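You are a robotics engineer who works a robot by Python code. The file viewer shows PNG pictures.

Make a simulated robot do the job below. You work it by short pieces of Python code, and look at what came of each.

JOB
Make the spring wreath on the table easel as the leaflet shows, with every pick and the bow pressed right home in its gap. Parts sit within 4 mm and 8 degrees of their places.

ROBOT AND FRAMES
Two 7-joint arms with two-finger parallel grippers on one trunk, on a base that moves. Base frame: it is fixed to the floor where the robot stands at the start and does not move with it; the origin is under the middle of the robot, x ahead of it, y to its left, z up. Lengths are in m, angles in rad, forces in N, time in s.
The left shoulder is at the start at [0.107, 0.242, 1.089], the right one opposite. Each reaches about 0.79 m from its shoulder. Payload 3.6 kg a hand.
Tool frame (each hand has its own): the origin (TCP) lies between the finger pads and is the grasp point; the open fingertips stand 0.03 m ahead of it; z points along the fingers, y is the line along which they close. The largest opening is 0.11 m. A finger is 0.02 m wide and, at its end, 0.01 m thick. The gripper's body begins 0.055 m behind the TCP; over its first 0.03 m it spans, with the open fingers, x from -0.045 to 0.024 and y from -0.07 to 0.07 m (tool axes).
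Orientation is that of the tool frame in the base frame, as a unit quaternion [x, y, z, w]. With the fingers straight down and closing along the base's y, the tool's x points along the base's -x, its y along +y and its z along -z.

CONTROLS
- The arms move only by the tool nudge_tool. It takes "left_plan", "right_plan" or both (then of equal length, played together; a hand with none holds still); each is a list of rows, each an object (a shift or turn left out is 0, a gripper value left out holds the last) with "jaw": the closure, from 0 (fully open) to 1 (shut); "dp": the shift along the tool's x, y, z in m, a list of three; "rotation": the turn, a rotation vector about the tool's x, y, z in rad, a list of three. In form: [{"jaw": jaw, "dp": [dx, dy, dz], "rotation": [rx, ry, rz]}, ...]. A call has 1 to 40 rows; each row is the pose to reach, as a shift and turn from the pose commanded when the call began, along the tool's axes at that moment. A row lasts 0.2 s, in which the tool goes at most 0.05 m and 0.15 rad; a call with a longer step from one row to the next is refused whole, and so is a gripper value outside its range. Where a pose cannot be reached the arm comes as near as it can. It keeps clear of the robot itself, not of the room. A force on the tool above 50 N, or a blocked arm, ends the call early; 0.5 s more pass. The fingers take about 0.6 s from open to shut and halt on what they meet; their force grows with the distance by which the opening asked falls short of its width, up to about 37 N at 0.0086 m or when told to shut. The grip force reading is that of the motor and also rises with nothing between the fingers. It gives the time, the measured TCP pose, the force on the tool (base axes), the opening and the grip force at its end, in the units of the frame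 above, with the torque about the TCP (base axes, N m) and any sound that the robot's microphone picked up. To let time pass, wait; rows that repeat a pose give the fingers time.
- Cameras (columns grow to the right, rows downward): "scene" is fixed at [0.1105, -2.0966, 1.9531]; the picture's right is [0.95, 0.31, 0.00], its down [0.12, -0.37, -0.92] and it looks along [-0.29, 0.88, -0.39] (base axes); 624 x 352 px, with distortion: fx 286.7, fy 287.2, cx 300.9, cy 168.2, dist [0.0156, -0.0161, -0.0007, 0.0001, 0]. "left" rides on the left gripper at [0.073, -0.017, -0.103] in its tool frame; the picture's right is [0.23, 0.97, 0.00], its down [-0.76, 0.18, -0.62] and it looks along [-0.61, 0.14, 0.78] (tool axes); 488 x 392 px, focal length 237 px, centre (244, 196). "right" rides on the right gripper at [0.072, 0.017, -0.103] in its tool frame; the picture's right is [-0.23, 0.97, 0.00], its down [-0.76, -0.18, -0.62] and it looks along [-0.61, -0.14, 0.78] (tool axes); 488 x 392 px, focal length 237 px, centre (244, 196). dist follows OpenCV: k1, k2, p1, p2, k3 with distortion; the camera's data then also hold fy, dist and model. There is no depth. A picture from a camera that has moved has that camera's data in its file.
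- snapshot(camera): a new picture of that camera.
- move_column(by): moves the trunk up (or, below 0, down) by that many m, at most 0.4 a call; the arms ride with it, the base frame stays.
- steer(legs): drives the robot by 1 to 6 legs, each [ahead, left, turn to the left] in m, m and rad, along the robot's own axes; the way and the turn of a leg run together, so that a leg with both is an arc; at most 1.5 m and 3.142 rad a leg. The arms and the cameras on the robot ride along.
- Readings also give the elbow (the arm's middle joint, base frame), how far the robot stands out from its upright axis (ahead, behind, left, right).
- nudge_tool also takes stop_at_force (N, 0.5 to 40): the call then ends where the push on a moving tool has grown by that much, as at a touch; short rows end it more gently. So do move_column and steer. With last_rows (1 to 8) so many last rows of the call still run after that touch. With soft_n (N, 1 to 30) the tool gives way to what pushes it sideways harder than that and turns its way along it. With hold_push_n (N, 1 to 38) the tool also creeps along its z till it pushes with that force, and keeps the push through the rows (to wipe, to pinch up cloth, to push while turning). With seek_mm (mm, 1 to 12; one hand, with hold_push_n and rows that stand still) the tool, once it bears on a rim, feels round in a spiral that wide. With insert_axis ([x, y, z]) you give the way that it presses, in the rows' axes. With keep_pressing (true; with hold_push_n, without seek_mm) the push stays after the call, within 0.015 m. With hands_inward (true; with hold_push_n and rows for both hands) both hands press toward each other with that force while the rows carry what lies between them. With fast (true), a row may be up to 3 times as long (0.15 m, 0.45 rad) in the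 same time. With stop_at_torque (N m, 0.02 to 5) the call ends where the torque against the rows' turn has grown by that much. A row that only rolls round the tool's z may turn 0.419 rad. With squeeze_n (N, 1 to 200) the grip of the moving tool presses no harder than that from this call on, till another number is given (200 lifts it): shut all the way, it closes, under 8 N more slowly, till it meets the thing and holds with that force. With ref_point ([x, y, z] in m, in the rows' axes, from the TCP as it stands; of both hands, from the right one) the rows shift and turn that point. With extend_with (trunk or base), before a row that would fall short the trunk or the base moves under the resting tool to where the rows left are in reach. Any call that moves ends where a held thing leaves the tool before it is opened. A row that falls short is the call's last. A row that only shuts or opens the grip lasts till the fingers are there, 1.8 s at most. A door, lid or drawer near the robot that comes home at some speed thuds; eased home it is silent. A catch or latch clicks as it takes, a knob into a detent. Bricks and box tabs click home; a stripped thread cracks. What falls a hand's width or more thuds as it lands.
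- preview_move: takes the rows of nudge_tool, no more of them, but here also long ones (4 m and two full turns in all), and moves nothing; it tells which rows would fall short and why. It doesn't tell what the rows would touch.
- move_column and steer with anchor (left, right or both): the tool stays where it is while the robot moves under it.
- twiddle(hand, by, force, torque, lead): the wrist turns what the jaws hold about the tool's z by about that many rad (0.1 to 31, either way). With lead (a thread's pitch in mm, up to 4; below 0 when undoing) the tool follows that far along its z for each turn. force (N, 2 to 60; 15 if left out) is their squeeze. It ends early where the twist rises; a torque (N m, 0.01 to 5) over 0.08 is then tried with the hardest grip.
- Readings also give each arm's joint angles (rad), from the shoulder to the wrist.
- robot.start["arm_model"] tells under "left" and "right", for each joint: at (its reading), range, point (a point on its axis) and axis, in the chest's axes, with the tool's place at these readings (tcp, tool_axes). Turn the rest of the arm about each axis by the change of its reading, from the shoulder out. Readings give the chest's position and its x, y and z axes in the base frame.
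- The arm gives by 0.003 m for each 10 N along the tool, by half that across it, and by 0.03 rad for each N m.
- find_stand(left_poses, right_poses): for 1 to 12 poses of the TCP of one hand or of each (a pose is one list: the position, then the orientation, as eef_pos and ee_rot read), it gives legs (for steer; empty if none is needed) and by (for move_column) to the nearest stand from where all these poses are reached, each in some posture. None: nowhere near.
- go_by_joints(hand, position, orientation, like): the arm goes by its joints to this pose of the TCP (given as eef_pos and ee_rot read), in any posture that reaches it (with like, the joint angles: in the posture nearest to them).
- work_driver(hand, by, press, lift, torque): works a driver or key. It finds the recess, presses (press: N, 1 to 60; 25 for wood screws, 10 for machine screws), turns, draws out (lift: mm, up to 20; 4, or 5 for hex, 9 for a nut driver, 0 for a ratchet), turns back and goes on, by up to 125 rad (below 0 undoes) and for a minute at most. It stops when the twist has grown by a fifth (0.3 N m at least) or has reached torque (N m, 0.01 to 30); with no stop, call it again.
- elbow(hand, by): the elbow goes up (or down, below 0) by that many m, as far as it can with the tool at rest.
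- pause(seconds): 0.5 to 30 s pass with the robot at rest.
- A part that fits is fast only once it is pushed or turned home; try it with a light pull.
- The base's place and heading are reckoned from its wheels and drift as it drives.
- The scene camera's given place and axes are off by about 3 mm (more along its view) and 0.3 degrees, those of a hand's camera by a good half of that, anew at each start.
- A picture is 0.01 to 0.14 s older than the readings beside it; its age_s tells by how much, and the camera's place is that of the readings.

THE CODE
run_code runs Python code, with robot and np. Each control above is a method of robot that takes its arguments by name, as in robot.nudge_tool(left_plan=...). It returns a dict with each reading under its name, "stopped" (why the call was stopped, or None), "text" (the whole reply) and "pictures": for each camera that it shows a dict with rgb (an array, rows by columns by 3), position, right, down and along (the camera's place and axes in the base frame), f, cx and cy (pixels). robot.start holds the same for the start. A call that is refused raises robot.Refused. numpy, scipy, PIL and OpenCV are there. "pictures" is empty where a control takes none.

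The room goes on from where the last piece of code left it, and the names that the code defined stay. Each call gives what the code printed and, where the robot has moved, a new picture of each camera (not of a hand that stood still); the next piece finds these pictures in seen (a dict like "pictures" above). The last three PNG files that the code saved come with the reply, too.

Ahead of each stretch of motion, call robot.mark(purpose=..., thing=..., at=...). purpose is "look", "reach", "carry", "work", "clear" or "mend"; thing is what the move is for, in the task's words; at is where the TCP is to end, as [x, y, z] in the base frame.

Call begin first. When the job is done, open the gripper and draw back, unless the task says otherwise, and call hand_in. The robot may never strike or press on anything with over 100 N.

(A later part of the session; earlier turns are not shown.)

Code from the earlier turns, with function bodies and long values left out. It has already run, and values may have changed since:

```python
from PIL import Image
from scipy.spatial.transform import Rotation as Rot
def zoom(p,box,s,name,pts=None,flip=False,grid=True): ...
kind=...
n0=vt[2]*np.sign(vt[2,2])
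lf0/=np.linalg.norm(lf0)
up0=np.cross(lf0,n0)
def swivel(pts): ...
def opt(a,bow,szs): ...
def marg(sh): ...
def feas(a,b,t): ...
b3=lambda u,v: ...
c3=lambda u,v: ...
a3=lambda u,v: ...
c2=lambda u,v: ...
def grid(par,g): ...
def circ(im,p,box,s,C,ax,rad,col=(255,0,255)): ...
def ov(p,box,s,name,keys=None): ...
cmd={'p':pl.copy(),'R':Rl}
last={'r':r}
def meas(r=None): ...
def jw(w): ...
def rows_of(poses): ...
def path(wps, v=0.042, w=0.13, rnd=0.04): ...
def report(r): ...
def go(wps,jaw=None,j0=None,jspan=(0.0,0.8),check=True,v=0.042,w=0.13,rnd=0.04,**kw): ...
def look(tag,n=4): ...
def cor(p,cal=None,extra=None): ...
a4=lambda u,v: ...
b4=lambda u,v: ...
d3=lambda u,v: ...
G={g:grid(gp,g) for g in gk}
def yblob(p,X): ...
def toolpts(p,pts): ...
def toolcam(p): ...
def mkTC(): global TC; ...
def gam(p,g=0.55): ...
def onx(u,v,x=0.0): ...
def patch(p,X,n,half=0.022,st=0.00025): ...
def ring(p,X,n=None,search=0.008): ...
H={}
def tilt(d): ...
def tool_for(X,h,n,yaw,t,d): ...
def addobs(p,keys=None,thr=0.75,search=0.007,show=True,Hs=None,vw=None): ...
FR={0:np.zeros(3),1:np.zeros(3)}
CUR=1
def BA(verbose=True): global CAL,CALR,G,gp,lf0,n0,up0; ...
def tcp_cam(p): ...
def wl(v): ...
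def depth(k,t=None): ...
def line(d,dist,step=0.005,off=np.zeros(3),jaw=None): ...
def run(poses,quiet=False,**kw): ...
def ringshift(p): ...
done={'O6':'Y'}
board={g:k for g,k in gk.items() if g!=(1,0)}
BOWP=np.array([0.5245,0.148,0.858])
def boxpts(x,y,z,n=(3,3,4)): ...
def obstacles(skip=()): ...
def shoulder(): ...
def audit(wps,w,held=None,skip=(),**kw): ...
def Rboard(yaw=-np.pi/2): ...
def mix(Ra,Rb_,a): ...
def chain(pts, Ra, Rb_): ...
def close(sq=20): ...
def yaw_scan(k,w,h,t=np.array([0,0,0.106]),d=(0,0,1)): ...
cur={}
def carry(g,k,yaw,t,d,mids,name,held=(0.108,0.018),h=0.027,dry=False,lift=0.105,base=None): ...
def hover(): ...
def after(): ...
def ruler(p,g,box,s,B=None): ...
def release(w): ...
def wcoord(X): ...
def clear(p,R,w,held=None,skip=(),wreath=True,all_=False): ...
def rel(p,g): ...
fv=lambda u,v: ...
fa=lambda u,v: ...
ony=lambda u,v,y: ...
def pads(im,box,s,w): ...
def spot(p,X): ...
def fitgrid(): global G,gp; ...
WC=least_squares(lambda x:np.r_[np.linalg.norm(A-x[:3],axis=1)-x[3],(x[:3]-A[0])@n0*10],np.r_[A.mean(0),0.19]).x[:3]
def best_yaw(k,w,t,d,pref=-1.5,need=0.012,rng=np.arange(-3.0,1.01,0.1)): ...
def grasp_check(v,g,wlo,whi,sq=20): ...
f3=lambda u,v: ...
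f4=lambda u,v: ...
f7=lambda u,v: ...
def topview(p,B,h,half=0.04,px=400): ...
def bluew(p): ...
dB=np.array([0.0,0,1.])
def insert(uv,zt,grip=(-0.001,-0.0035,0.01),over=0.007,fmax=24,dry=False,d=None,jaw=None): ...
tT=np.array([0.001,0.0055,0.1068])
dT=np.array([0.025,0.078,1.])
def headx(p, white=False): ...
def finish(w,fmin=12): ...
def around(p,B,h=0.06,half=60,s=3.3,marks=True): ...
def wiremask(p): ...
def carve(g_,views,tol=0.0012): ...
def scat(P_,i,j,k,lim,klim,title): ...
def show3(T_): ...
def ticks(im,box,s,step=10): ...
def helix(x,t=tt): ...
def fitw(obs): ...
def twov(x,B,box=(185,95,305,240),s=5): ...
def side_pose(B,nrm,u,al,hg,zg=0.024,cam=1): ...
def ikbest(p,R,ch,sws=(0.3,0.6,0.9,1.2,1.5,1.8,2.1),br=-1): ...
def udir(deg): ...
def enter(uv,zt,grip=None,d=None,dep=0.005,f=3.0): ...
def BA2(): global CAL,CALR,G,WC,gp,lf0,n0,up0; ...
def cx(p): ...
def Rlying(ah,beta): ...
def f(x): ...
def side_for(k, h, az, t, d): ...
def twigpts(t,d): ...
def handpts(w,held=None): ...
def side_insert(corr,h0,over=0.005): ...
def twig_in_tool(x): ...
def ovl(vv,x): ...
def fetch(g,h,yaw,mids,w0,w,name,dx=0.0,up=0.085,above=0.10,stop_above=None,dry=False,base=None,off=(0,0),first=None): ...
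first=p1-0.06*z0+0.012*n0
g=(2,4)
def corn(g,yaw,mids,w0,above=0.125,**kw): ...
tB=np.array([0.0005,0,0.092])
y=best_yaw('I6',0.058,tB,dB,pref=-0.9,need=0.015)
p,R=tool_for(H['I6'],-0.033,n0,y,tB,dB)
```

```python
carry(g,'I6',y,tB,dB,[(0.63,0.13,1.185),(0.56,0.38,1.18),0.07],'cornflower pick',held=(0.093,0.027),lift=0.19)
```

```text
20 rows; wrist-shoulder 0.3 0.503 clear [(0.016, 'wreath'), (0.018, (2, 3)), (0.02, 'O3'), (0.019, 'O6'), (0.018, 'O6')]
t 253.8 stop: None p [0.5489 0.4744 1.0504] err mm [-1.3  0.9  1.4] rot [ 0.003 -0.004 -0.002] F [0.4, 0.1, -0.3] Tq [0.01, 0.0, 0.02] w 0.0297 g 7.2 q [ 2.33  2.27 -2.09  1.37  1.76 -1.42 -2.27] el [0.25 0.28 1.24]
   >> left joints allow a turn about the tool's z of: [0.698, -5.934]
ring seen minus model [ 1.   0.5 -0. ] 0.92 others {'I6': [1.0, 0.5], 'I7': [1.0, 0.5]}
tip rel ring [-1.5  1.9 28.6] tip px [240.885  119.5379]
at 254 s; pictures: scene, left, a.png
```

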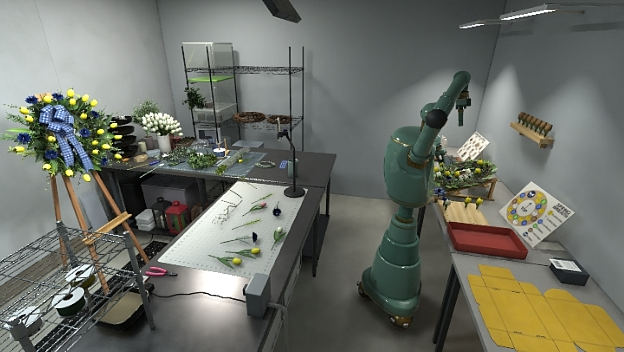

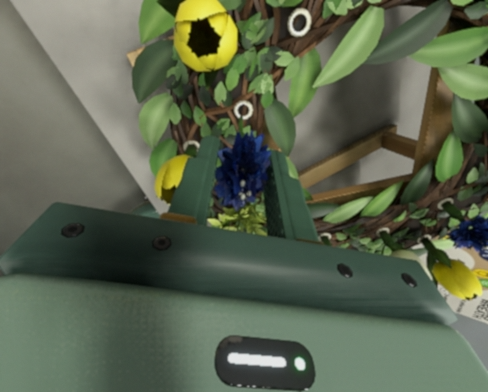

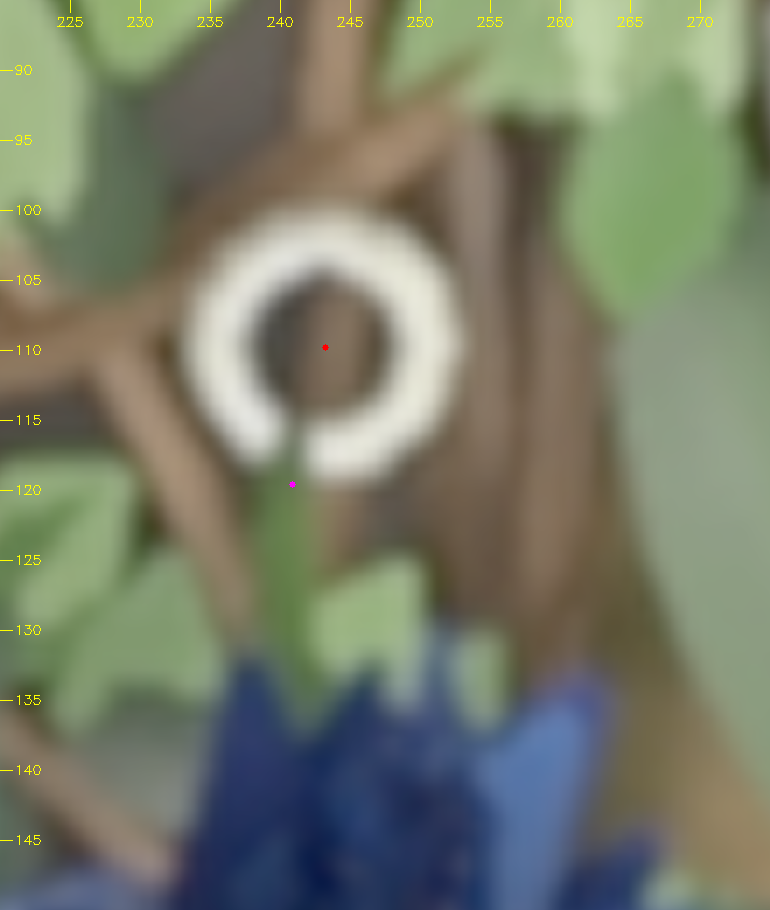

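```python
insert((240.8,119.1),0.0918,d=(0,0,1),over=0.0065,jaw=jw(0.0255))
finish(0.058,9)
```

```text
tip [ 0.9 -0.2 91.8] dir [0. 0. 1.] err [  1.4  -2.4 -28.8] turn [0. 0. 0.]
t 257.0 stop: None p [0.5785 0.4722 0.9932] err mm [-0.9 -1.2  6. ] rot [ 0.004 -0.006 -0.002] F [-4.7, 0.6, 9.2] Tq [-0.02, 0.04, 0.0] w 0.0279 g 8.9 q [ 2.53  2.23 -2.33  1.19  1.68 -1.27 -2.38] el [0.29 0.27 1.22]
   >> left joints allow a turn about the tool's z of: [0.524, -5.934]
depth mm 35.7 35.2 F [-0.5  1.  10.3] rings {'I7': [0.7, -0.8]}
t 257.7 stop: None p [0.5784 0.4748 0.9896] err mm [-2.4  1.3  5.6] rot [ 0.003 -0.004 -0.003] F [-3.2, 0.5, 7.9] Tq [0.02, -0.02, 0.02] w 0.028 g 9.5 q [ 2.54  2.23 -2.34  1.18  1.67 -1.26 -2.38] el [0.29 0.28 1.22]
   >> left joints allow a turn about the tool's z of: [0.524, -5.934]
depth mm 39.2 38.5 F [0.3 0.8 8.5] rings {'I7': [0.0, 0.0]}
NOT HOME YET
at 258 s; pictures: scene, left, b.png
```

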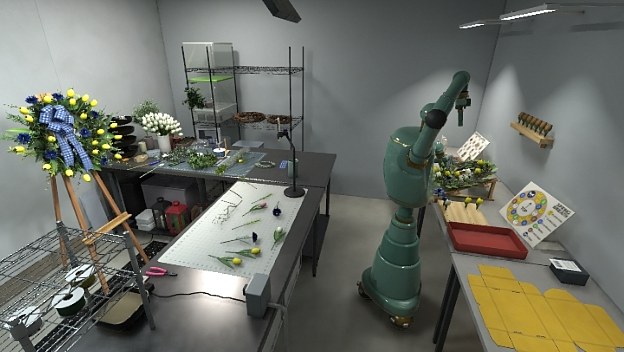

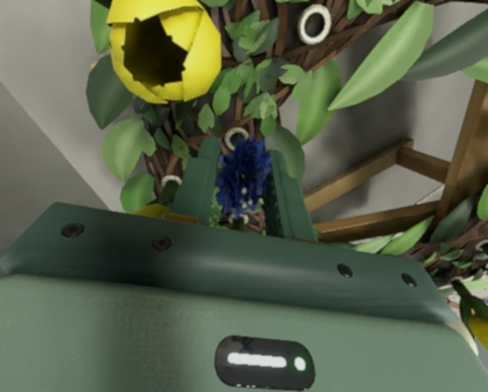

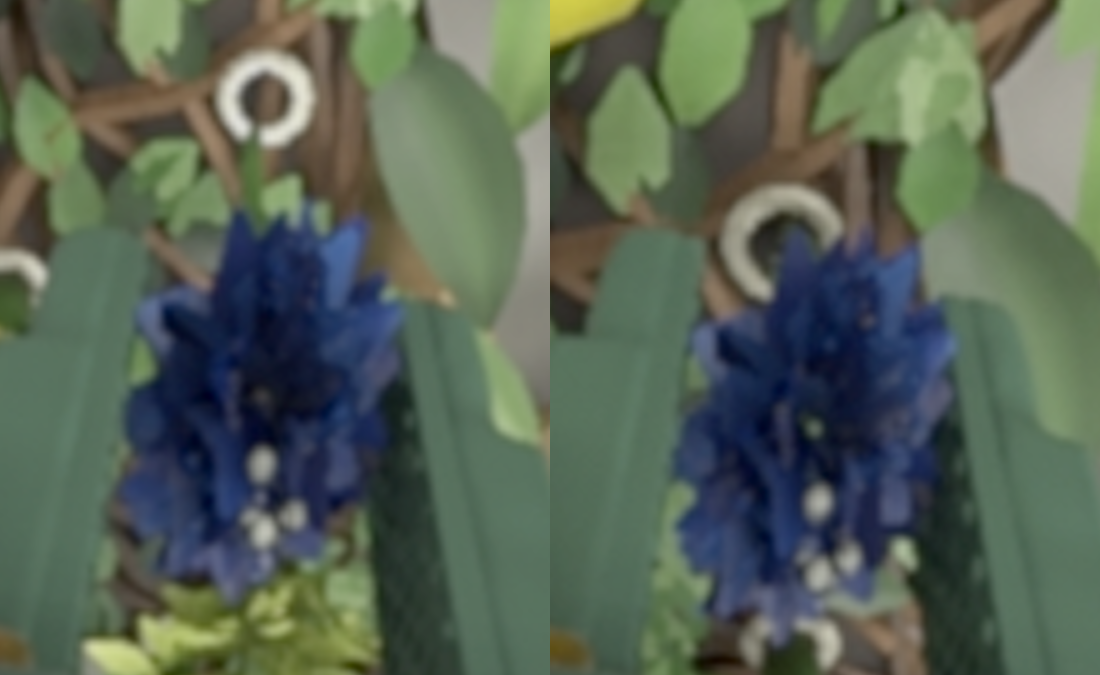

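```python
j=jw(0.0222); p0=cmd['p'].copy(); R=cmd['R']
r=run([(p0,R,j),(p0,R,j),(p0-0.002*n0,R,j),(p0-0.004*n0,R,j)])
after()
```

```text
t 259.3 stop: None p [0.5808 0.4734 0.9873] err mm [-1.6 -0.3  7. ] rot [ 0.007 -0.005 -0.007] F [-7.1, 0.8, 11.5] Tq [-0.01, 0.11, 0.0] w 0.026 g 13.1 q [ 2.58  2.24 -2.35  1.16  1.65 -1.28 -2.39] el [0.3  0.27 1.22]
   >> left joints allow a turn about the tool's z of: [0.524, -5.411]
   >> heard: snap
depth mm 41.7 41.5 F [-1.7  1.4 13.4] rings {'I7': [0.2, -0.8]}
at 259 s; pictures: scene, b.png
```

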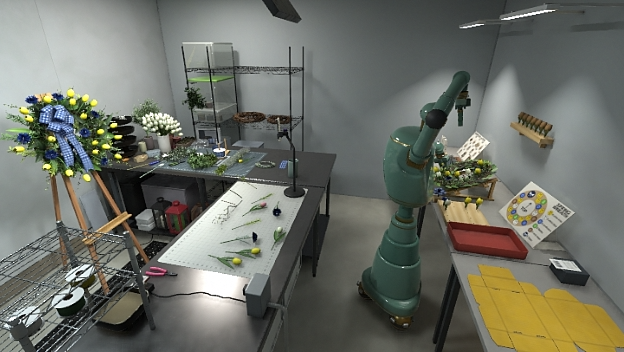

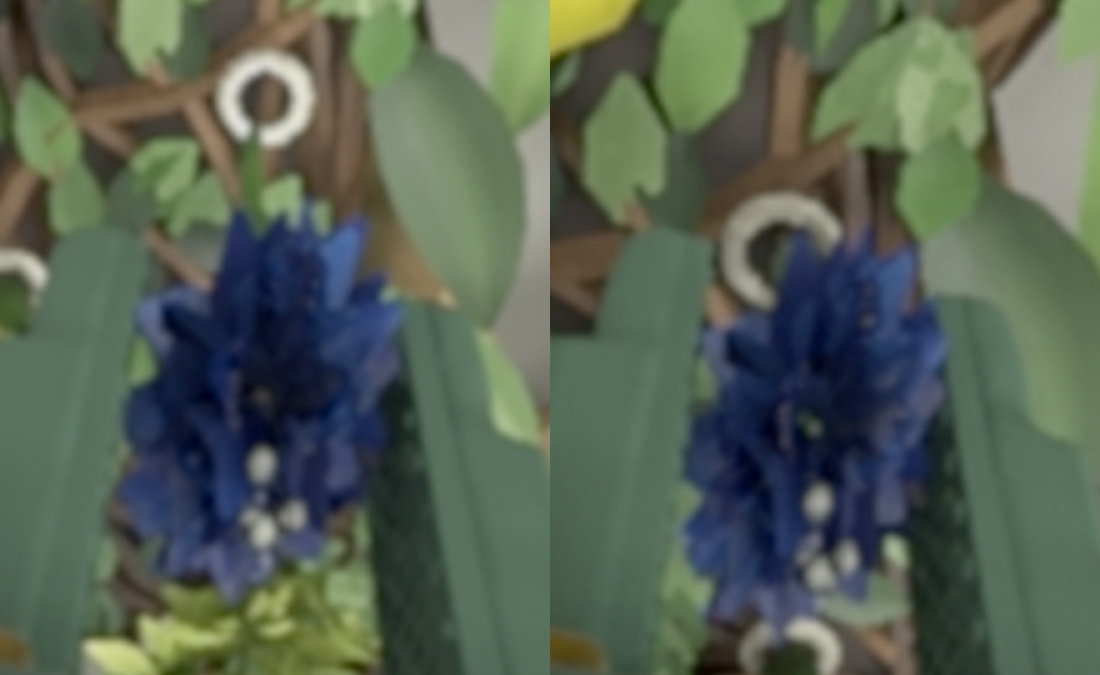

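```python
finish(0.058,9)
g=(3,3)
for yw in (-90,-70,-110):
    Rg_=Rboard(np.radians(yw)); pg=G[g]+[0,0,0.080]
    print(yw,[clear(pg+[0,0,dz],Rg_,0.054,skip=(g,),all_=True)[:2] for dz in (0,0.05,0.11)])
fetch(g,0.080,-np.pi/2,[(0.60,0.36,1.16),(0.72,0.12,1.15)],0.058,0.054,'yellow tulip pick',dx=0.001,above=0.11,up=0.09,dry=True);
```

```text
t 260.4 stop: None p [0.5809 0.4737 0.987 ] err mm [0.8 0.2 1.5] rot [ 0.003  0.    -0.006] F [0.0, 0.0, -0.7] Tq [-0.01, -0.01, 0.04] w 0.058 g 0.1 q [ 2.57  2.24 -2.34  1.17  1.66 -1.28 -2.38] el [0.3  0.27 1.22]
   >> left joints allow a turn about the tool's z of: [0.524, -5.934]
resync [0.2 0.6 1.7]
-90 [[(0.007, (2, 3)), (0.047, 'wreath')], [(0.016, (2, 3)), (0.078, 'wreath')], [(0.064, (2, 3)), (0.09, 'O2')]]
-70 [[(0.007, (2, 3)), (0.049, 'wreath')], [(0.015, (2, 3)), (0.086, 'wreath')], [(0.064, (2, 3)), (0.091, 'O2')]]
-110 [[(0.007, (2, 3)), (0.041, 'wreath')], [(0.015, (2, 3)), (0.078, 'wreath')], [(0.064, (2, 3)), (0.082, 'O2')]]
21 rows; wrist-shoulder 0.362 0.527 clear [(0.016, 'O6'), (0.016, 'O6'), (0.017, 'O6'), (0.016, (2, 3)), (0.008, (2, 3)), (0.008, (2, 3))]
21 every row is in reach
at 260 s; pictures: scene, left, b.png
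```

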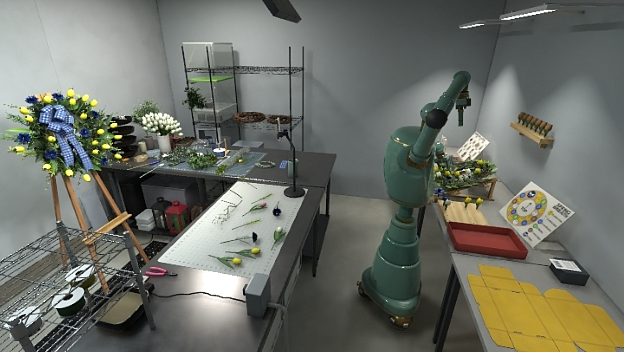

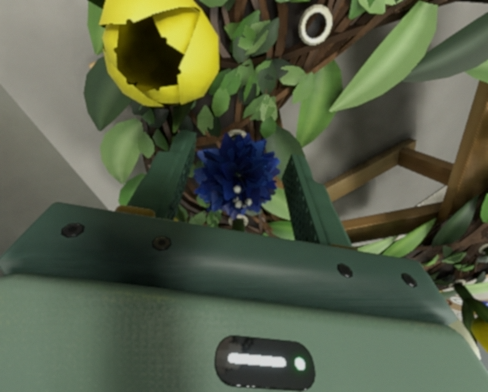

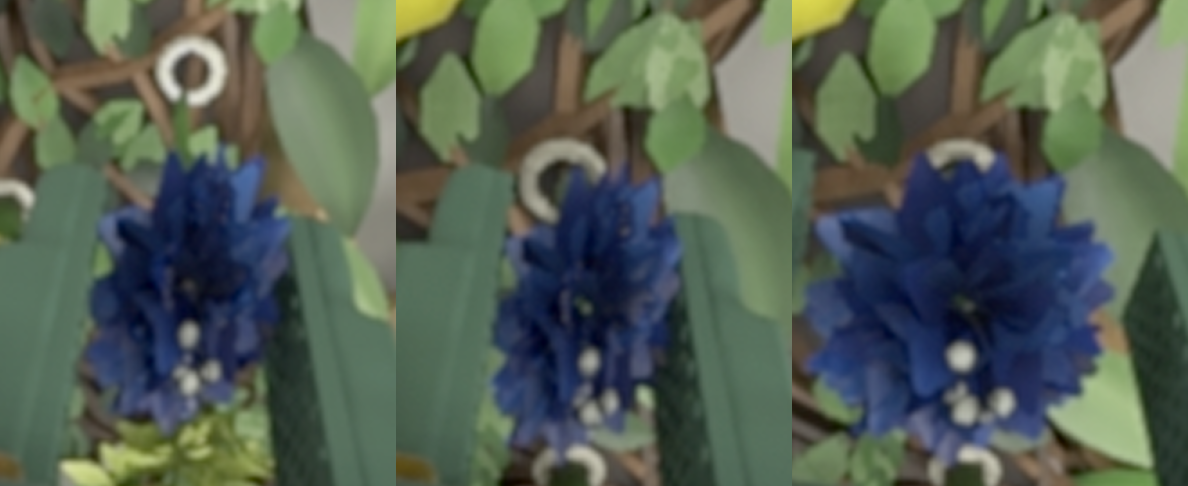

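```python
v=fetch(g,0.080,-np.pi/2,[(0.60,0.36,1.16),(0.72,0.12,1.15)],0.058,0.054,'yellow tulip pick',dx=0.001,above=0.11,up=0.09)
grasp_check(v,g,0.03,0.039)
```

```text
21 rows; wrist-shoulder 0.362 0.527 clear [(0.016, 'O6'), (0.016, 'O6'), (0.017, 'O6'), (0.016, (2, 3)), (0.008, (2, 3)), (0.008, (2, 3))]
t 265.1 stop: None p [0.7701 0.0314 0.9377] err mm [-1.5 -0.1  1. ] rot [ 0.003 -0.003 -0.002] F [-0.5, 0.6, 0.0] Tq [-0.02, -0.02, 0.01] w 0.0541 g 0.1 q [ 1.35  0.8  -2.02  1.4   1.78 -1.08 -0.39] el [0.59 0.18 1.31]
   >> left joints allow a turn about the tool's z of: [2.618, -3.491]
cam-cmd [-0.6  0.8  2. ]
t 266.3 stop: None p [0.7702 0.0312 0.9377] err mm [-1.4 -0.3  1. ] rot [ 0.003 -0.003 -0.005] F [-0.9, -0.6, 0.9] Tq [-0.01, 0.05, -0.04] w 0.0352 g 17.9 q [ 1.35  0.8  -2.02  1.4   1.77 -1.08 -0.39] el [0.59 0.18 1.31]
   >> left joints allow a turn about the tool's z of: [2.618, -3.491]
grasp height 0.08146654961358735
at 266 s; pictures: scene, left, c.png
```

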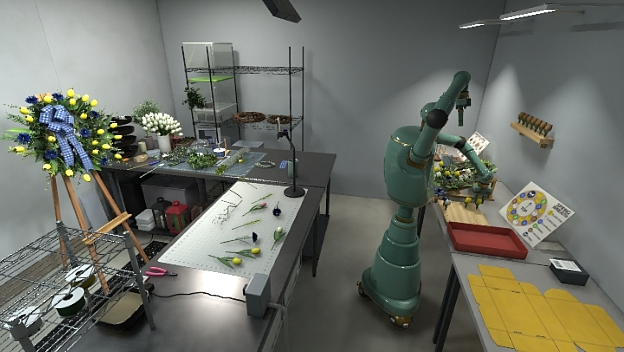

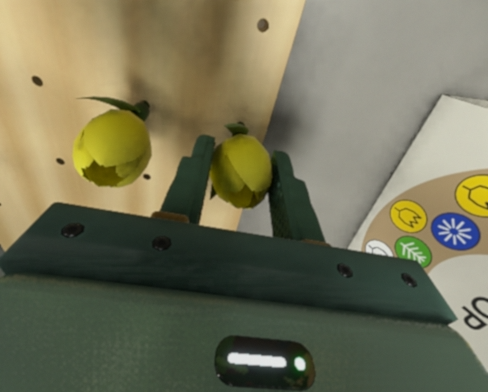

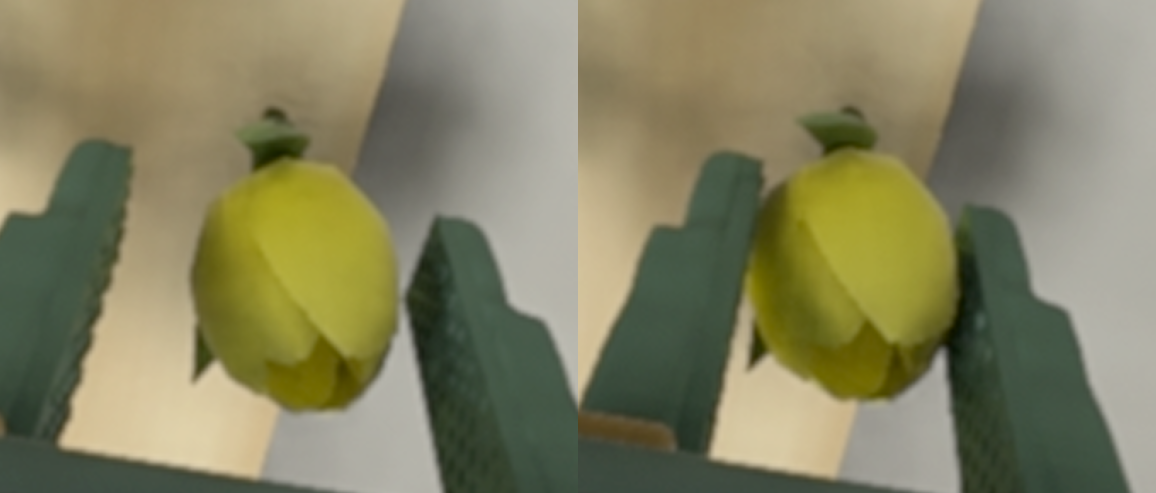

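```python
y=best_yaw('O0',0.052,tT,dT,need=0.015)
ph,Rh=tool_for(H['O0'],0.027,n0,y,tT,dT); print(ph)
p0=cmd['p'].copy(); R0=cmd['R']; board.pop(g,None)
dW=np.array([-0.016,0.19,0])
pm=np.array([0.79,0.15,1.25])
wps=[(p0+[0,0,0.045],R0)]+chain([p0+[0,0,0.15],pm],R0,mix(R0,Rh,0.9))
audit(wps,0.035,held=(0.108,0.018),rnd=0.04); go(wps,check='only')
print([clear(pm+dW*f,wps[-1][1],0.035,held=(0.108,0.018)) for f in np.linspace(0,1,6)])
print(last['r']['text'][-600:])
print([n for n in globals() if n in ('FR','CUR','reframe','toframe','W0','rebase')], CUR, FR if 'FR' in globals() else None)
```

```text
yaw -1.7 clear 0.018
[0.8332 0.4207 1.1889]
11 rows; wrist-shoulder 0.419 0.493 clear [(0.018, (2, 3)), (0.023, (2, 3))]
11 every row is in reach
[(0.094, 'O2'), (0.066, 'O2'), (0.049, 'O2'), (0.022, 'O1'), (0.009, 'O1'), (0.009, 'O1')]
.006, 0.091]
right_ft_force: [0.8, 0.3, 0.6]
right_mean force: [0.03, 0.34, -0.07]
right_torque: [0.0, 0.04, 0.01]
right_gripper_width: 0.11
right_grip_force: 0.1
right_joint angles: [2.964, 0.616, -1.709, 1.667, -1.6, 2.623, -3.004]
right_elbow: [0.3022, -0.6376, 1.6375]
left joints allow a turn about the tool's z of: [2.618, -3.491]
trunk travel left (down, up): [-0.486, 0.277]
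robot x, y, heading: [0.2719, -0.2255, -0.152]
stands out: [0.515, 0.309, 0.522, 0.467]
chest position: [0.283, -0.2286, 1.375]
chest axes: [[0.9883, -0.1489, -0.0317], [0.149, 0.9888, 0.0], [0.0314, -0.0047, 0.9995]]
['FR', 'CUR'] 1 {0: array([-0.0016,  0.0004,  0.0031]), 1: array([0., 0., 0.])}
at 266 s; pictures: scene
```

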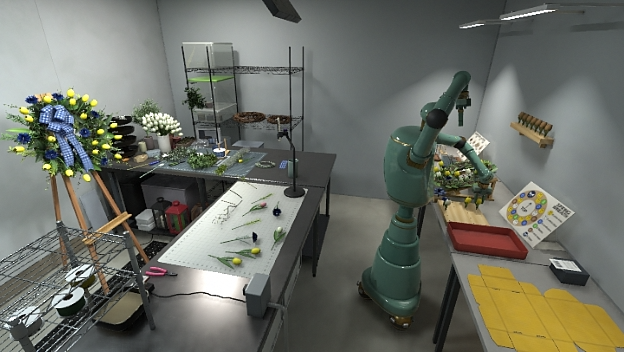

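```python
pm=np.array([0.79,0.16,1.285])
wps=[(p0+[0,0,0.045],R0)]+chain([p0+[0,0,0.15],pm],R0,mix(R0,Rh,0.9))
print([clear(pm+dW*f,wps[-1][1],0.035,held=(0.108,0.018)) for f in np.linspace(0,1,6)])
robot.mark(purpose='carry',thing='yellow tulip pick',at=(ph-0.06*n0).tolist())
r=go(wps); assert not r['stopped']
b0=np.array(r['robot x, y, heading']); pa,Ra=meas()
th=b0[2]; leg=[dW[0]*np.cos(th)+dW[1]*np.sin(th),-dW[0]*np.sin(th)+dW[1]*np.cos(th),0.0]
r=robot.steer(legs=[leg]); last['r']=r; print(r['text'])
b1=np.array(r['robot x, y, heading'])
Rd=Rot.from_euler('z',b1[2]-b0[2]); cmd['p']=np.r_[b1[:2],0]+Rd.apply(cmd['p']-np.r_[b0[:2],0]); cmd['R']=Rd*cmd['R']
v=look('drvL',6); pc,Rc=tcp_cam(v); print('meas-cmd',np.round((meas()[0]-cmd['p'])*1e3,1),'cam-cmd',np.round((pc-cmd['p'])*1e3,1),(cmd['R'].inv()*meas()[1]).as_rotvec()); print(ringshift(v))
zoom(gam(cor(v),0.7),(0,0,488,250),2.4,'a.png',pts={k:H[k] for k in H if k not in done});
```

```text
[(0.105, 'O2'), (0.084, 'O2'), (0.061, 'O1'), (0.041, 'O1'), (0.04, 'O1'), (0.041, 'O1')]
t 269.2 stop: None p [0.7889 0.1574 1.2861] err mm [-1.1 -2.6  1.1] rot [-0.    -0.008 -0.001] F [0.0, -1.1, 0.1] Tq [-0.01, 0.02, 0.02] w 0.0332 g 18.2 q [ 2.04  1.32 -1.8   1.75  2.09 -1.81 -0.55] el [0.48 0.28 1.41]
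   >> left joints allow a turn about the tool's z of: [2.443, -3.665]
t: 271.3
left_eef_pos: [0.7724, 0.3484, 1.2861]
left_ee_rot: [0.735, 0.66, 0.123, 0.094]
left_ft_force: [-0.5, 0.0, 0.0]
left_torque: [0.02, 0.01, 0.01]
left_gripper_width: 0.0332
left_grip_force: 18.3
left_joint angles: [2.042, 1.325, -1.798, 1.754, 2.091, -1.81, -0.543]
left_elbow: [0.4613, 0.473, 1.4116]
right_eef_pos: [0.4291, -0.2312, 1.6067]
right_ee_rot: [0.075, 0.993, -0.006, 0.091]
right_ft_force: [-0.5, -1.6, 0.5]
right_torque: [-0.01, 0.04, 0.0]
right_gripper_width: 0.11
right_grip_force: 0.1
right_joint angles: [2.965, 0.614, -1.709, 1.665, -1.6, 2.627, -3.005]
right_elbow: [0.2872, -0.4452, 1.6388]
trunk travel left (down, up): [-0.488, 0.275]
robot x, y, heading: [0.2526, -0.0352, -0.149]
stands out: [0.493, 0.295, 0.6, 0.468]
chest position: [0.2661, -0.041, 1.3739]
chest axes: [[0.9885, -0.1476, -0.0321], [0.1477, 0.989, 0.0013], [0.0316, -0.006, 0.9995]]
meas-cmd [ 2.9 -3.5  1.1] cam-cmd [ 1.4 -3.4  1.1] [-0.0061  0.0038  0.0013]
{'O0': [-1.8, 0.8]}
at 271 s; pictures: scene, right, left, a.png
```

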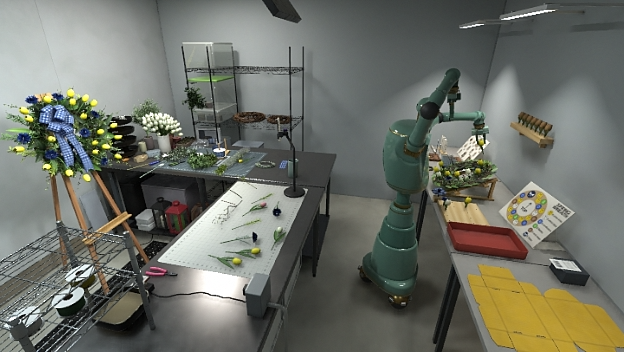

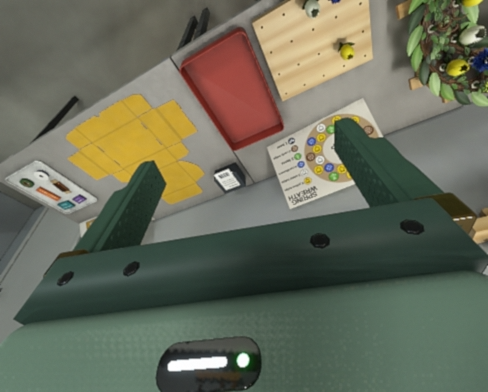

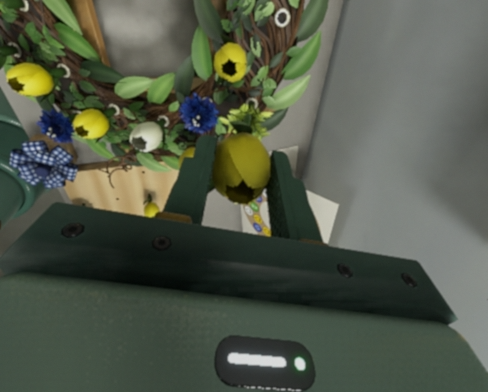

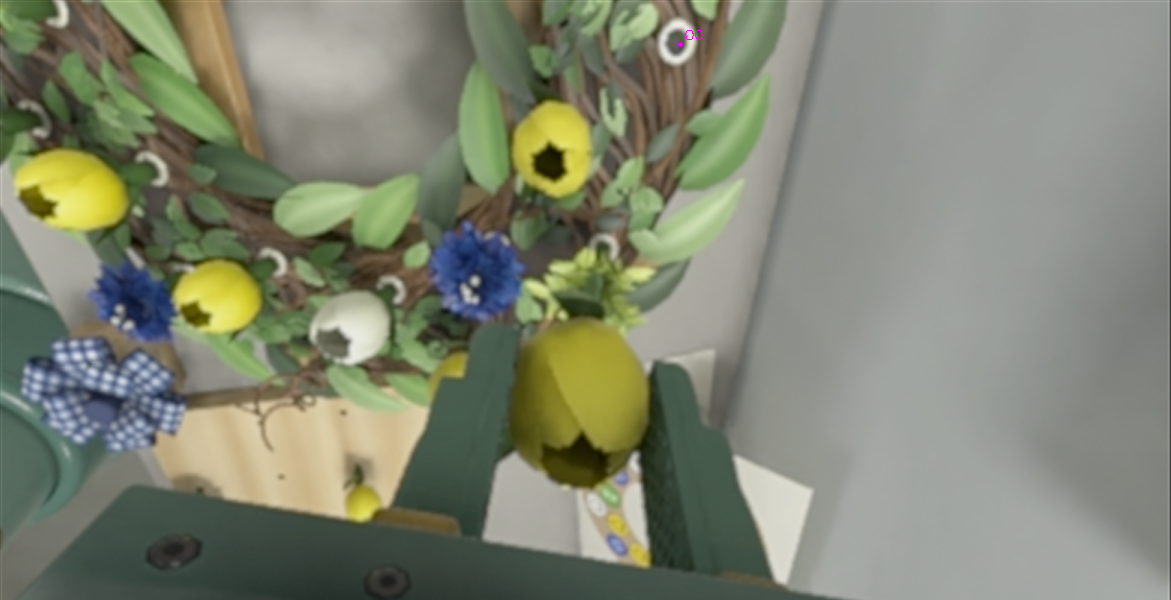

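```python
cmd['p']=cmd['p']+np.array([0.003,-0.001,0])
ph=ph-0.0015*up0+0.0005*lf0
wps=[(ph+0.075*n0,Rh),(ph,Rh)]
audit(wps,0.034,held=(0.108,0.018),rnd=0.03)
go(wps,rnd=0.03); cur.update(k='O0',yaw=y,t=np.array(tT),d=np.array(dT),name='yellow tulip pick'); hover()
```

```text
6 rows; wrist-shoulder 0.439 0.5 clear [(0.021, 'wreath')]
t 273.0 stop: None p [0.8304 0.4205 1.1888] err mm [-1.4 -0.6  0.5] rot [ 0.007 -0.003  0.001] F [-0.1, 0.0, -0.6] Tq [-0.02, -0.03, -0.01] w 0.0332 g 17.9 q [ 1.76  1.27 -1.79  1.4   1.9  -1.4  -1.  ] el [0.48 0.47 1.39]
   >> left joints allow a turn about the tool's z of: [1.92, -4.014]
ring seen minus model [-0.8  1.5 -0. ] 0.95 others {'O0': [-0.8, 1.5]}
tip rel ring [-0.4 -1.2 28. ] tip px [247.1718 114.2371]
at 273 s; pictures: scene, left, a.png
```

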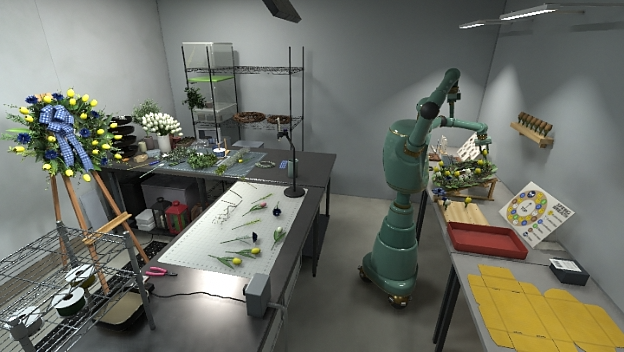

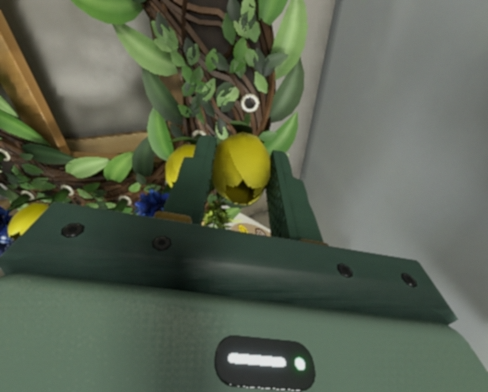

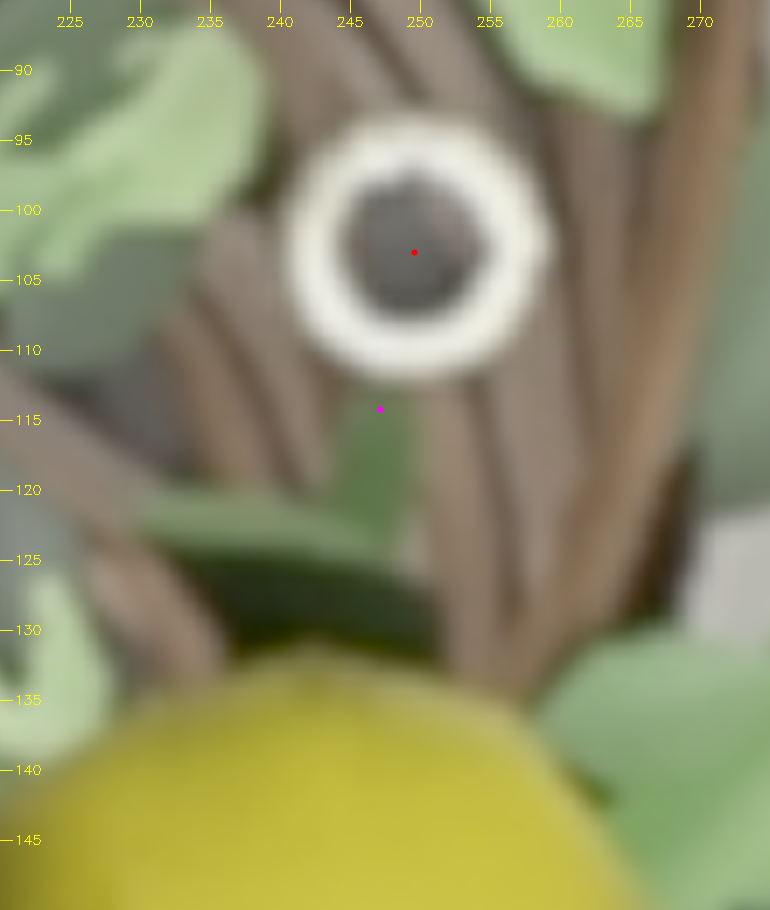

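```python
insert((247.4,115.3),0.1070,grip=(0.0,-0.002,0.01),over=0.0065)
finish(0.052)
```

```text
tip [  0.    5.9 107. ] dir [0.    0.082 0.997] err [  0.2   2.2 -27.8] turn [0.023 0.001 0.01 ]
t 276.3 stop: None p [0.855  0.4207 1.1379] err mm [-4.2 -2.1 11.1] rot [-0.    -0.002  0.003] F [-11.3, -0.1, 19.4] Tq [0.06, 0.28, 0.04] w 0.0336 g 18.7 q [ 1.65  1.15 -1.84  1.23  1.88 -1.22 -1.1 ] el [0.51 0.44 1.37]
   >> left joints allow a turn about the tool's z of: [1.92, -4.189]
   >> heard: snap
depth mm 29.2 28.7 F [-2.4  0.8 22.3] rings {}
t 277.3 stop: None p [0.854  0.4224 1.1368] err mm [-1.4 -0.1  1.4] rot [ 0.004 -0.007  0.002] F [0.0, -0.4, -0.2] Tq [0.0, 0.01, 0.01] w 0.052 g 0.1 q [ 1.65  1.16 -1.84  1.25  1.86 -1.22 -1.08] el [0.51 0.44 1.37]
   >> left joints allow a turn about the tool's z of: [1.92, -4.189]
resync [-1.  -0.7  1.2]
at 277 s; pictures: scene, left, b.png
```

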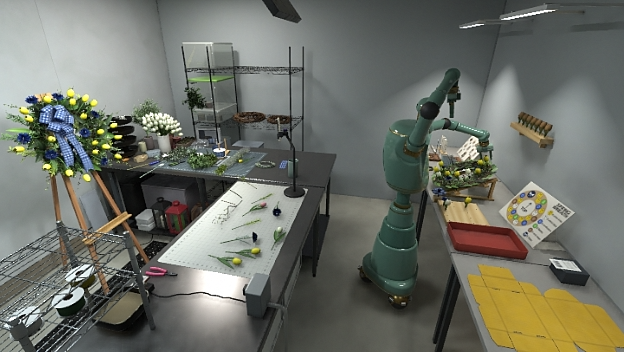

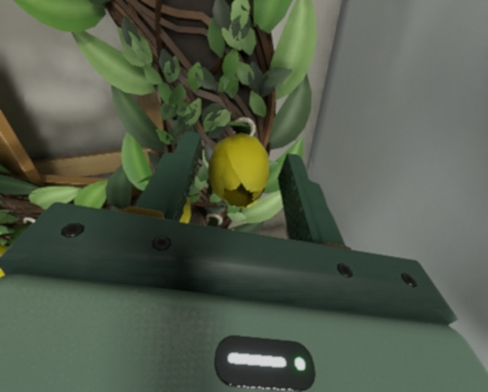

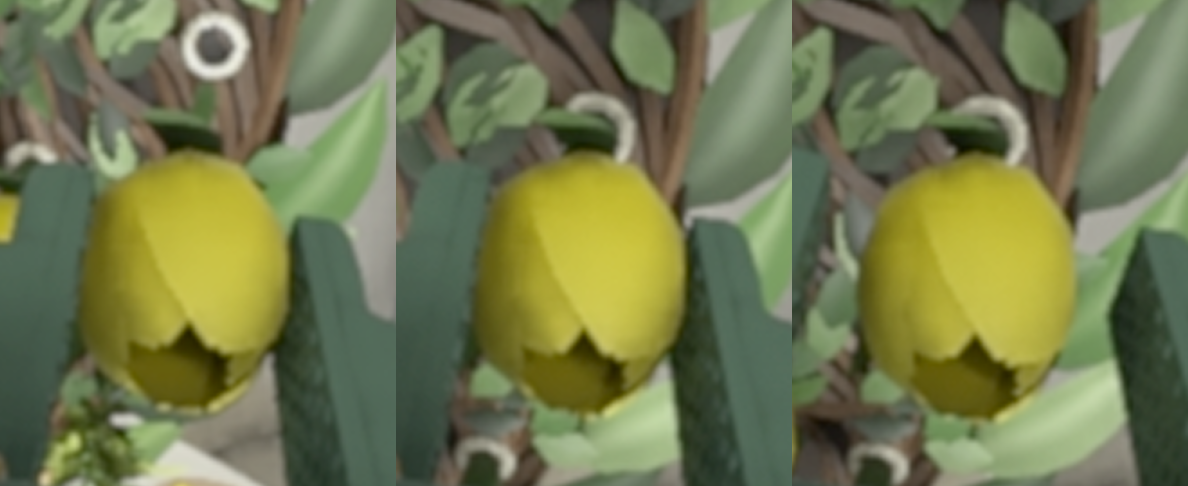

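```python
SH=np.array([-0.0013,0.001,0])
H_old={k:x.copy() for k,x in H.items()}; G_old={k:x.copy() for k,x in G.items()}; BOWP_old=BOWP.copy()
for k in H: H[k]=H[k]+SH
for k in G: G[k]=G[k]+SH
WC=WC+SH; BOWP=BOWP+SH
import itertools
d0=dict(done)
for order in itertools.permutations(['I7','I8','O9']):
    done.clear(); done.update(d0); o=[]
    for k in order:
        t_,d_,w_=(tB,dB,0.058) if kind[k]=='B' else (tT,dT,0.052)
        best=max((clear(*tool_for(H[k],-0.032,n0,yy,t_,d_),w_,wreath=False)[0],round(yy,1)) for yy in np.arange(-2.4,0.1,0.1)); o.append((k,best)); done[k]=kind[k]
    print(o)
done.clear(); done.update(d0)
```

```text
[('I7', (0.012, np.float64(-2.4))), ('I8', (0.022, np.float64(-0.5))), ('O9', (0.02, np.float64(0.0)))]
[('I7', (0.012, np.float64(-2.4))), ('O9', (0.027, np.float64(0.0))), ('I8', (0.014, np.float64(-0.1)))]
[('I8', (0.024, np.float64(-0.8))), ('I7', (0.012, np.float64(-2.4))), ('O9', (0.02, np.float64(0.0)))]
[('I8', (0.024, np.float64(-0.8))), ('O9', (0.02, np.float64(0.0))), ('I7', (0.012, np.float64(-2.4)))]
[('O9', (0.027, np.float64(0.0))), ('I7', (0.012, np.float64(-2.4))), ('I8', (0.014, np.float64(-0.1)))]
[('O9', (0.027, np.float64(0.0))), ('I8', (0.014, np.float64(-0.1))), ('I7', (0.012, np.float64(-2.4)))]
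at 277 s; pictures: none, as the robot has not moved
```

```python
g=(0,2)
mids=[(0.72,0.30,1.205),(0.59,0.06,1.12)]
fetch(g,0.080,-np.pi/2,mids,0.052,0.054,'white tulip pick',dx=0.001,above=0.11,up=0.085,dry=True);
```

```text
21 rows; wrist-shoulder 0.295 0.517 clear [(0.017, 'I0'), (0.019, 'I0')]
21 every row is in reach
at 277 s; pictures: scene
```

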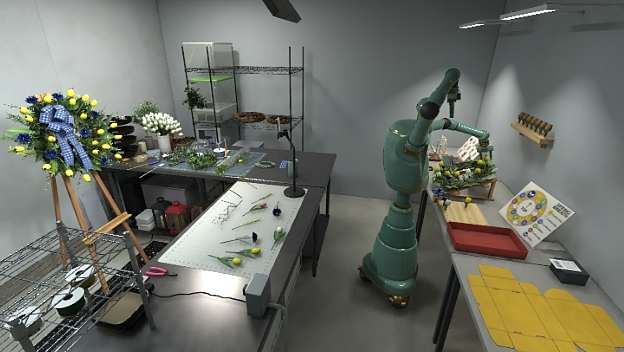

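```python
v=fetch(g,0.080,-np.pi/2,mids,0.052,0.054,'white tulip pick',dx=0.001,above=0.11,up=0.085)
c=cor(v)
for gg in [(1,2),(1,3),(1,4),(0,4),(2,4)]:
    try: x=spot(c,G[gg]); print(gg,None if x is None else np.round((x-G[gg])*1e3,1))
    except Exception as e: print(gg,'-')
grasp_check(v,g,0.03,0.039)
```

```text
21 rows; wrist-shoulder 0.295 0.517 clear [(0.017, 'I0'), (0.019, 'I0')]
t 281.9 stop: None p [ 0.5515 -0.0561  0.9365] err mm [ 0.2 -2.9 -0.2] rot [ 0.003 -0.008 -0.002] F [0.4, -0.5, -0.6] Tq [0.01, -0.01, 0.02] w 0.0532 g 0.1 q [ 1.28  0.21 -2.07  1.79  1.46 -1.34  0.82] el [0.62 0.19 1.26]
   >> left joints allow a turn about the tool's z of: [3.84, -2.269]
cam-cmd [ 0.5 -0.5 -1.8]
(1, 2) [0.1 0.1 0. ]
(1, 3) [0.2 0.2 0. ]
code62:4: RuntimeWarning: invalid value encountered in divide
  wgt=np.clip((bg-f)/bg-0.2,0,None)
(1, 4) [nan nan nan]
(0, 4) [nan nan nan]
(2, 4) [nan nan nan]
t 283.2 stop: None p [ 0.5517 -0.0557  0.936 ] err mm [ 0.4 -2.5 -0.7] rot [ 0.002 -0.004 -0.002] F [0.4, 0.0, 0.0] Tq [0.04, 0.05, -0.05] w 0.0364 g 18.5 q [ 1.28  0.21 -2.06  1.79  1.47 -1.34  0.81] el [0.61 0.19 1.26]
   >> left joints allow a turn about the tool's z of: [3.84, -2.269]
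grasp height 0.07862360436680821
at 283 s; pictures: scene, left, c.png
```

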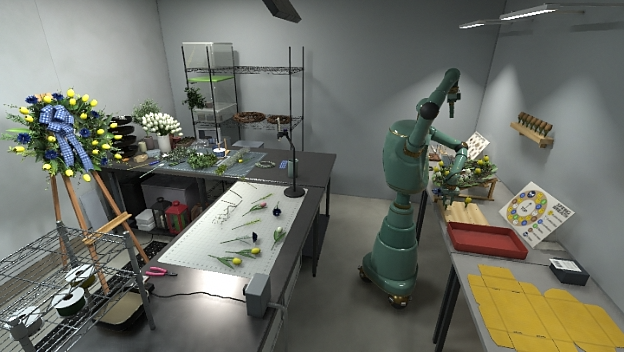

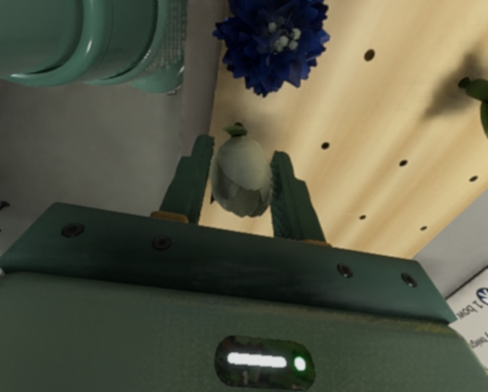

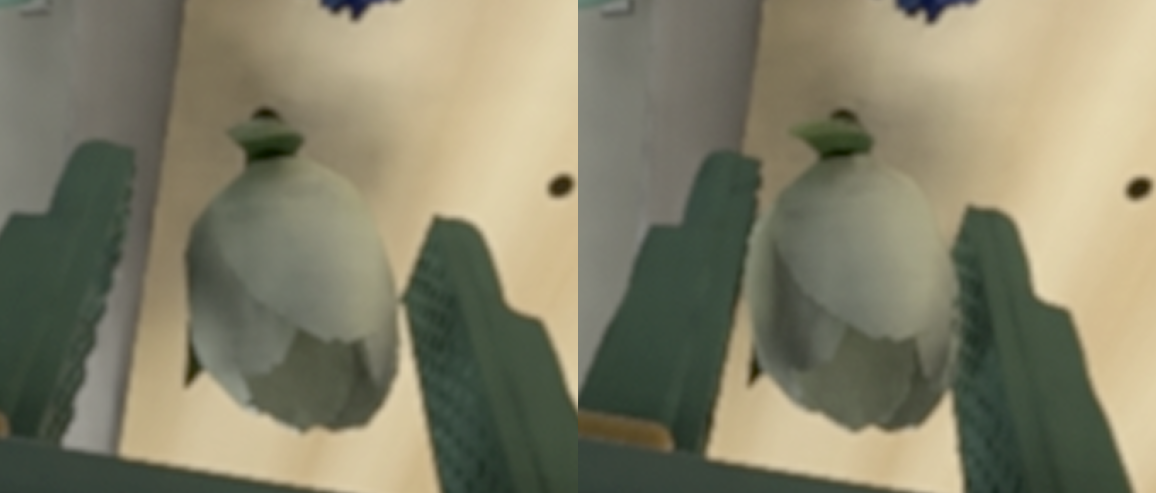

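```python
for yy in np.arange(-3.2,0.9,0.2): print(round(yy,1),clear(*tool_for(H['I7'],-0.032,n0,yy,tT,dT),0.052,wreath=False,all_=True)[:2])
y=best_yaw('I7',0.052,tT,dT,need=0.015)
carry(g,'I7',y,tT,dT,[(0.63,0.10,1.19),(0.63,0.38,1.20),0.07],'white tulip pick',lift=0.14,dry=True)
```

```text
-3.2 [(-0.002, 'O8'), (0.018, 'I6')]
-3.0 [(0.002, 'O8'), (0.027, 'I6')]
-2.8 [(0.009, 'O8'), (0.028, 'O7')]
-2.6 [(0.017, 'O8'), (0.02, 'O7')]
-2.4 [(0.012, 'O7'), (0.021, 'O8')]
-2.2 [(0.005, 'O7'), (0.022, 'O8')]
-2.0 [(0.001, 'O7'), (0.023, 'O8')]
-1.8 [(0.002, 'O7'), (0.022, 'O8')]
-1.6 [(0.002, 'O7'), (0.018, 'O8')]
-1.4 [(0.0, 'O7'), (0.014, 'O8')]
-1.2 [(0.004, 'O7'), (0.01, 'O8')]
-1.0 [(0.0, 'O8'), (0.008, 'I6')]
-0.8 [(-0.008, 'O8'), (0.009, 'I6')]
-0.6 [(-0.009, 'O8'), (0.008, 'I6')]
-0.4 [(-0.007, 'O8'), (0.008, 'I6')]
-0.2 [(-0.008, 'O8'), (0.012, 'I6')]
0.0 [(-0.003, 'O8'), (0.018, 'I6')]
0.2 [(0.005, 'O8'), (0.026, 'I6')]
0.4 [(0.013, 'O8'), (0.023, 'O7')]
0.6 [(0.014, 'O8'), (0.015, 'O7')]
0.8 [(0.005, 'O7'), (0.015, 'O8')]
yaw -2.5 clear 0.016
23 rows; wrist-shoulder 0.278 0.411 clear [(0.023, (0, 3)), (0.023, 'O3'), (0.01, 'O3'), (0.017, 'O3'), (0.024, 'O8'), (0.021, 'wreath')]
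23 every row is in reach
at 283 s; pictures: scene
```

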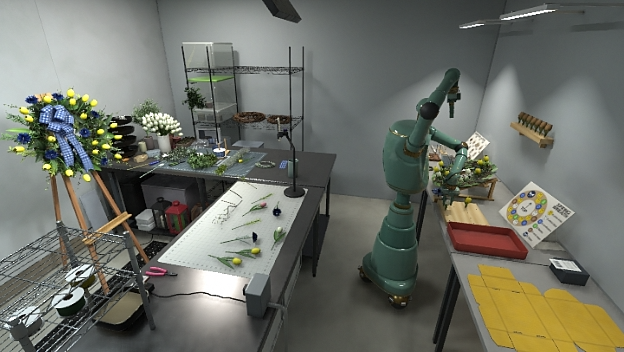

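```python
y=-2.55
carry(g,'I7',y,tT,dT,[(0.62,0.11,1.205),(0.63,0.38,1.21),0.07],'white tulip pick',lift=0.14)
go([tool_for(H['I7'],-0.04,n0,y,tT,dT)],check='only')
```

```text
23 rows; wrist-shoulder 0.274 0.411 clear [(0.023, (0, 3)), (0.024, 'O3'), (0.022, 'O8'), (0.021, 'wreath')]
t 288.3 stop: None p [0.5975 0.5288 1.0876] err mm [ 1.1 -0.2 -0.6] rot [ 0.001 -0.009  0.004] F [0.7, -0.5, -0.2] Tq [0.03, 0.04, 0.03] w 0.0336 g 17.8 q [ 2.24  2.19 -2.2   1.92  1.55 -1.48 -2.11] el [0.24 0.48 1.26]
   >> left joints allow a turn about the tool's z of: [0.873, -5.061]
ring seen minus model [-0.3 -0.8  0. ] 0.92 others {'I7': [-0.3, -0.8], 'I8': [-0.3, -0.8]}
tip rel ring [ 0.3  1.7 26. ] tip px [247.1718 114.2371]
4 every row is in reach
at 288 s; pictures: scene, left, a.png
```

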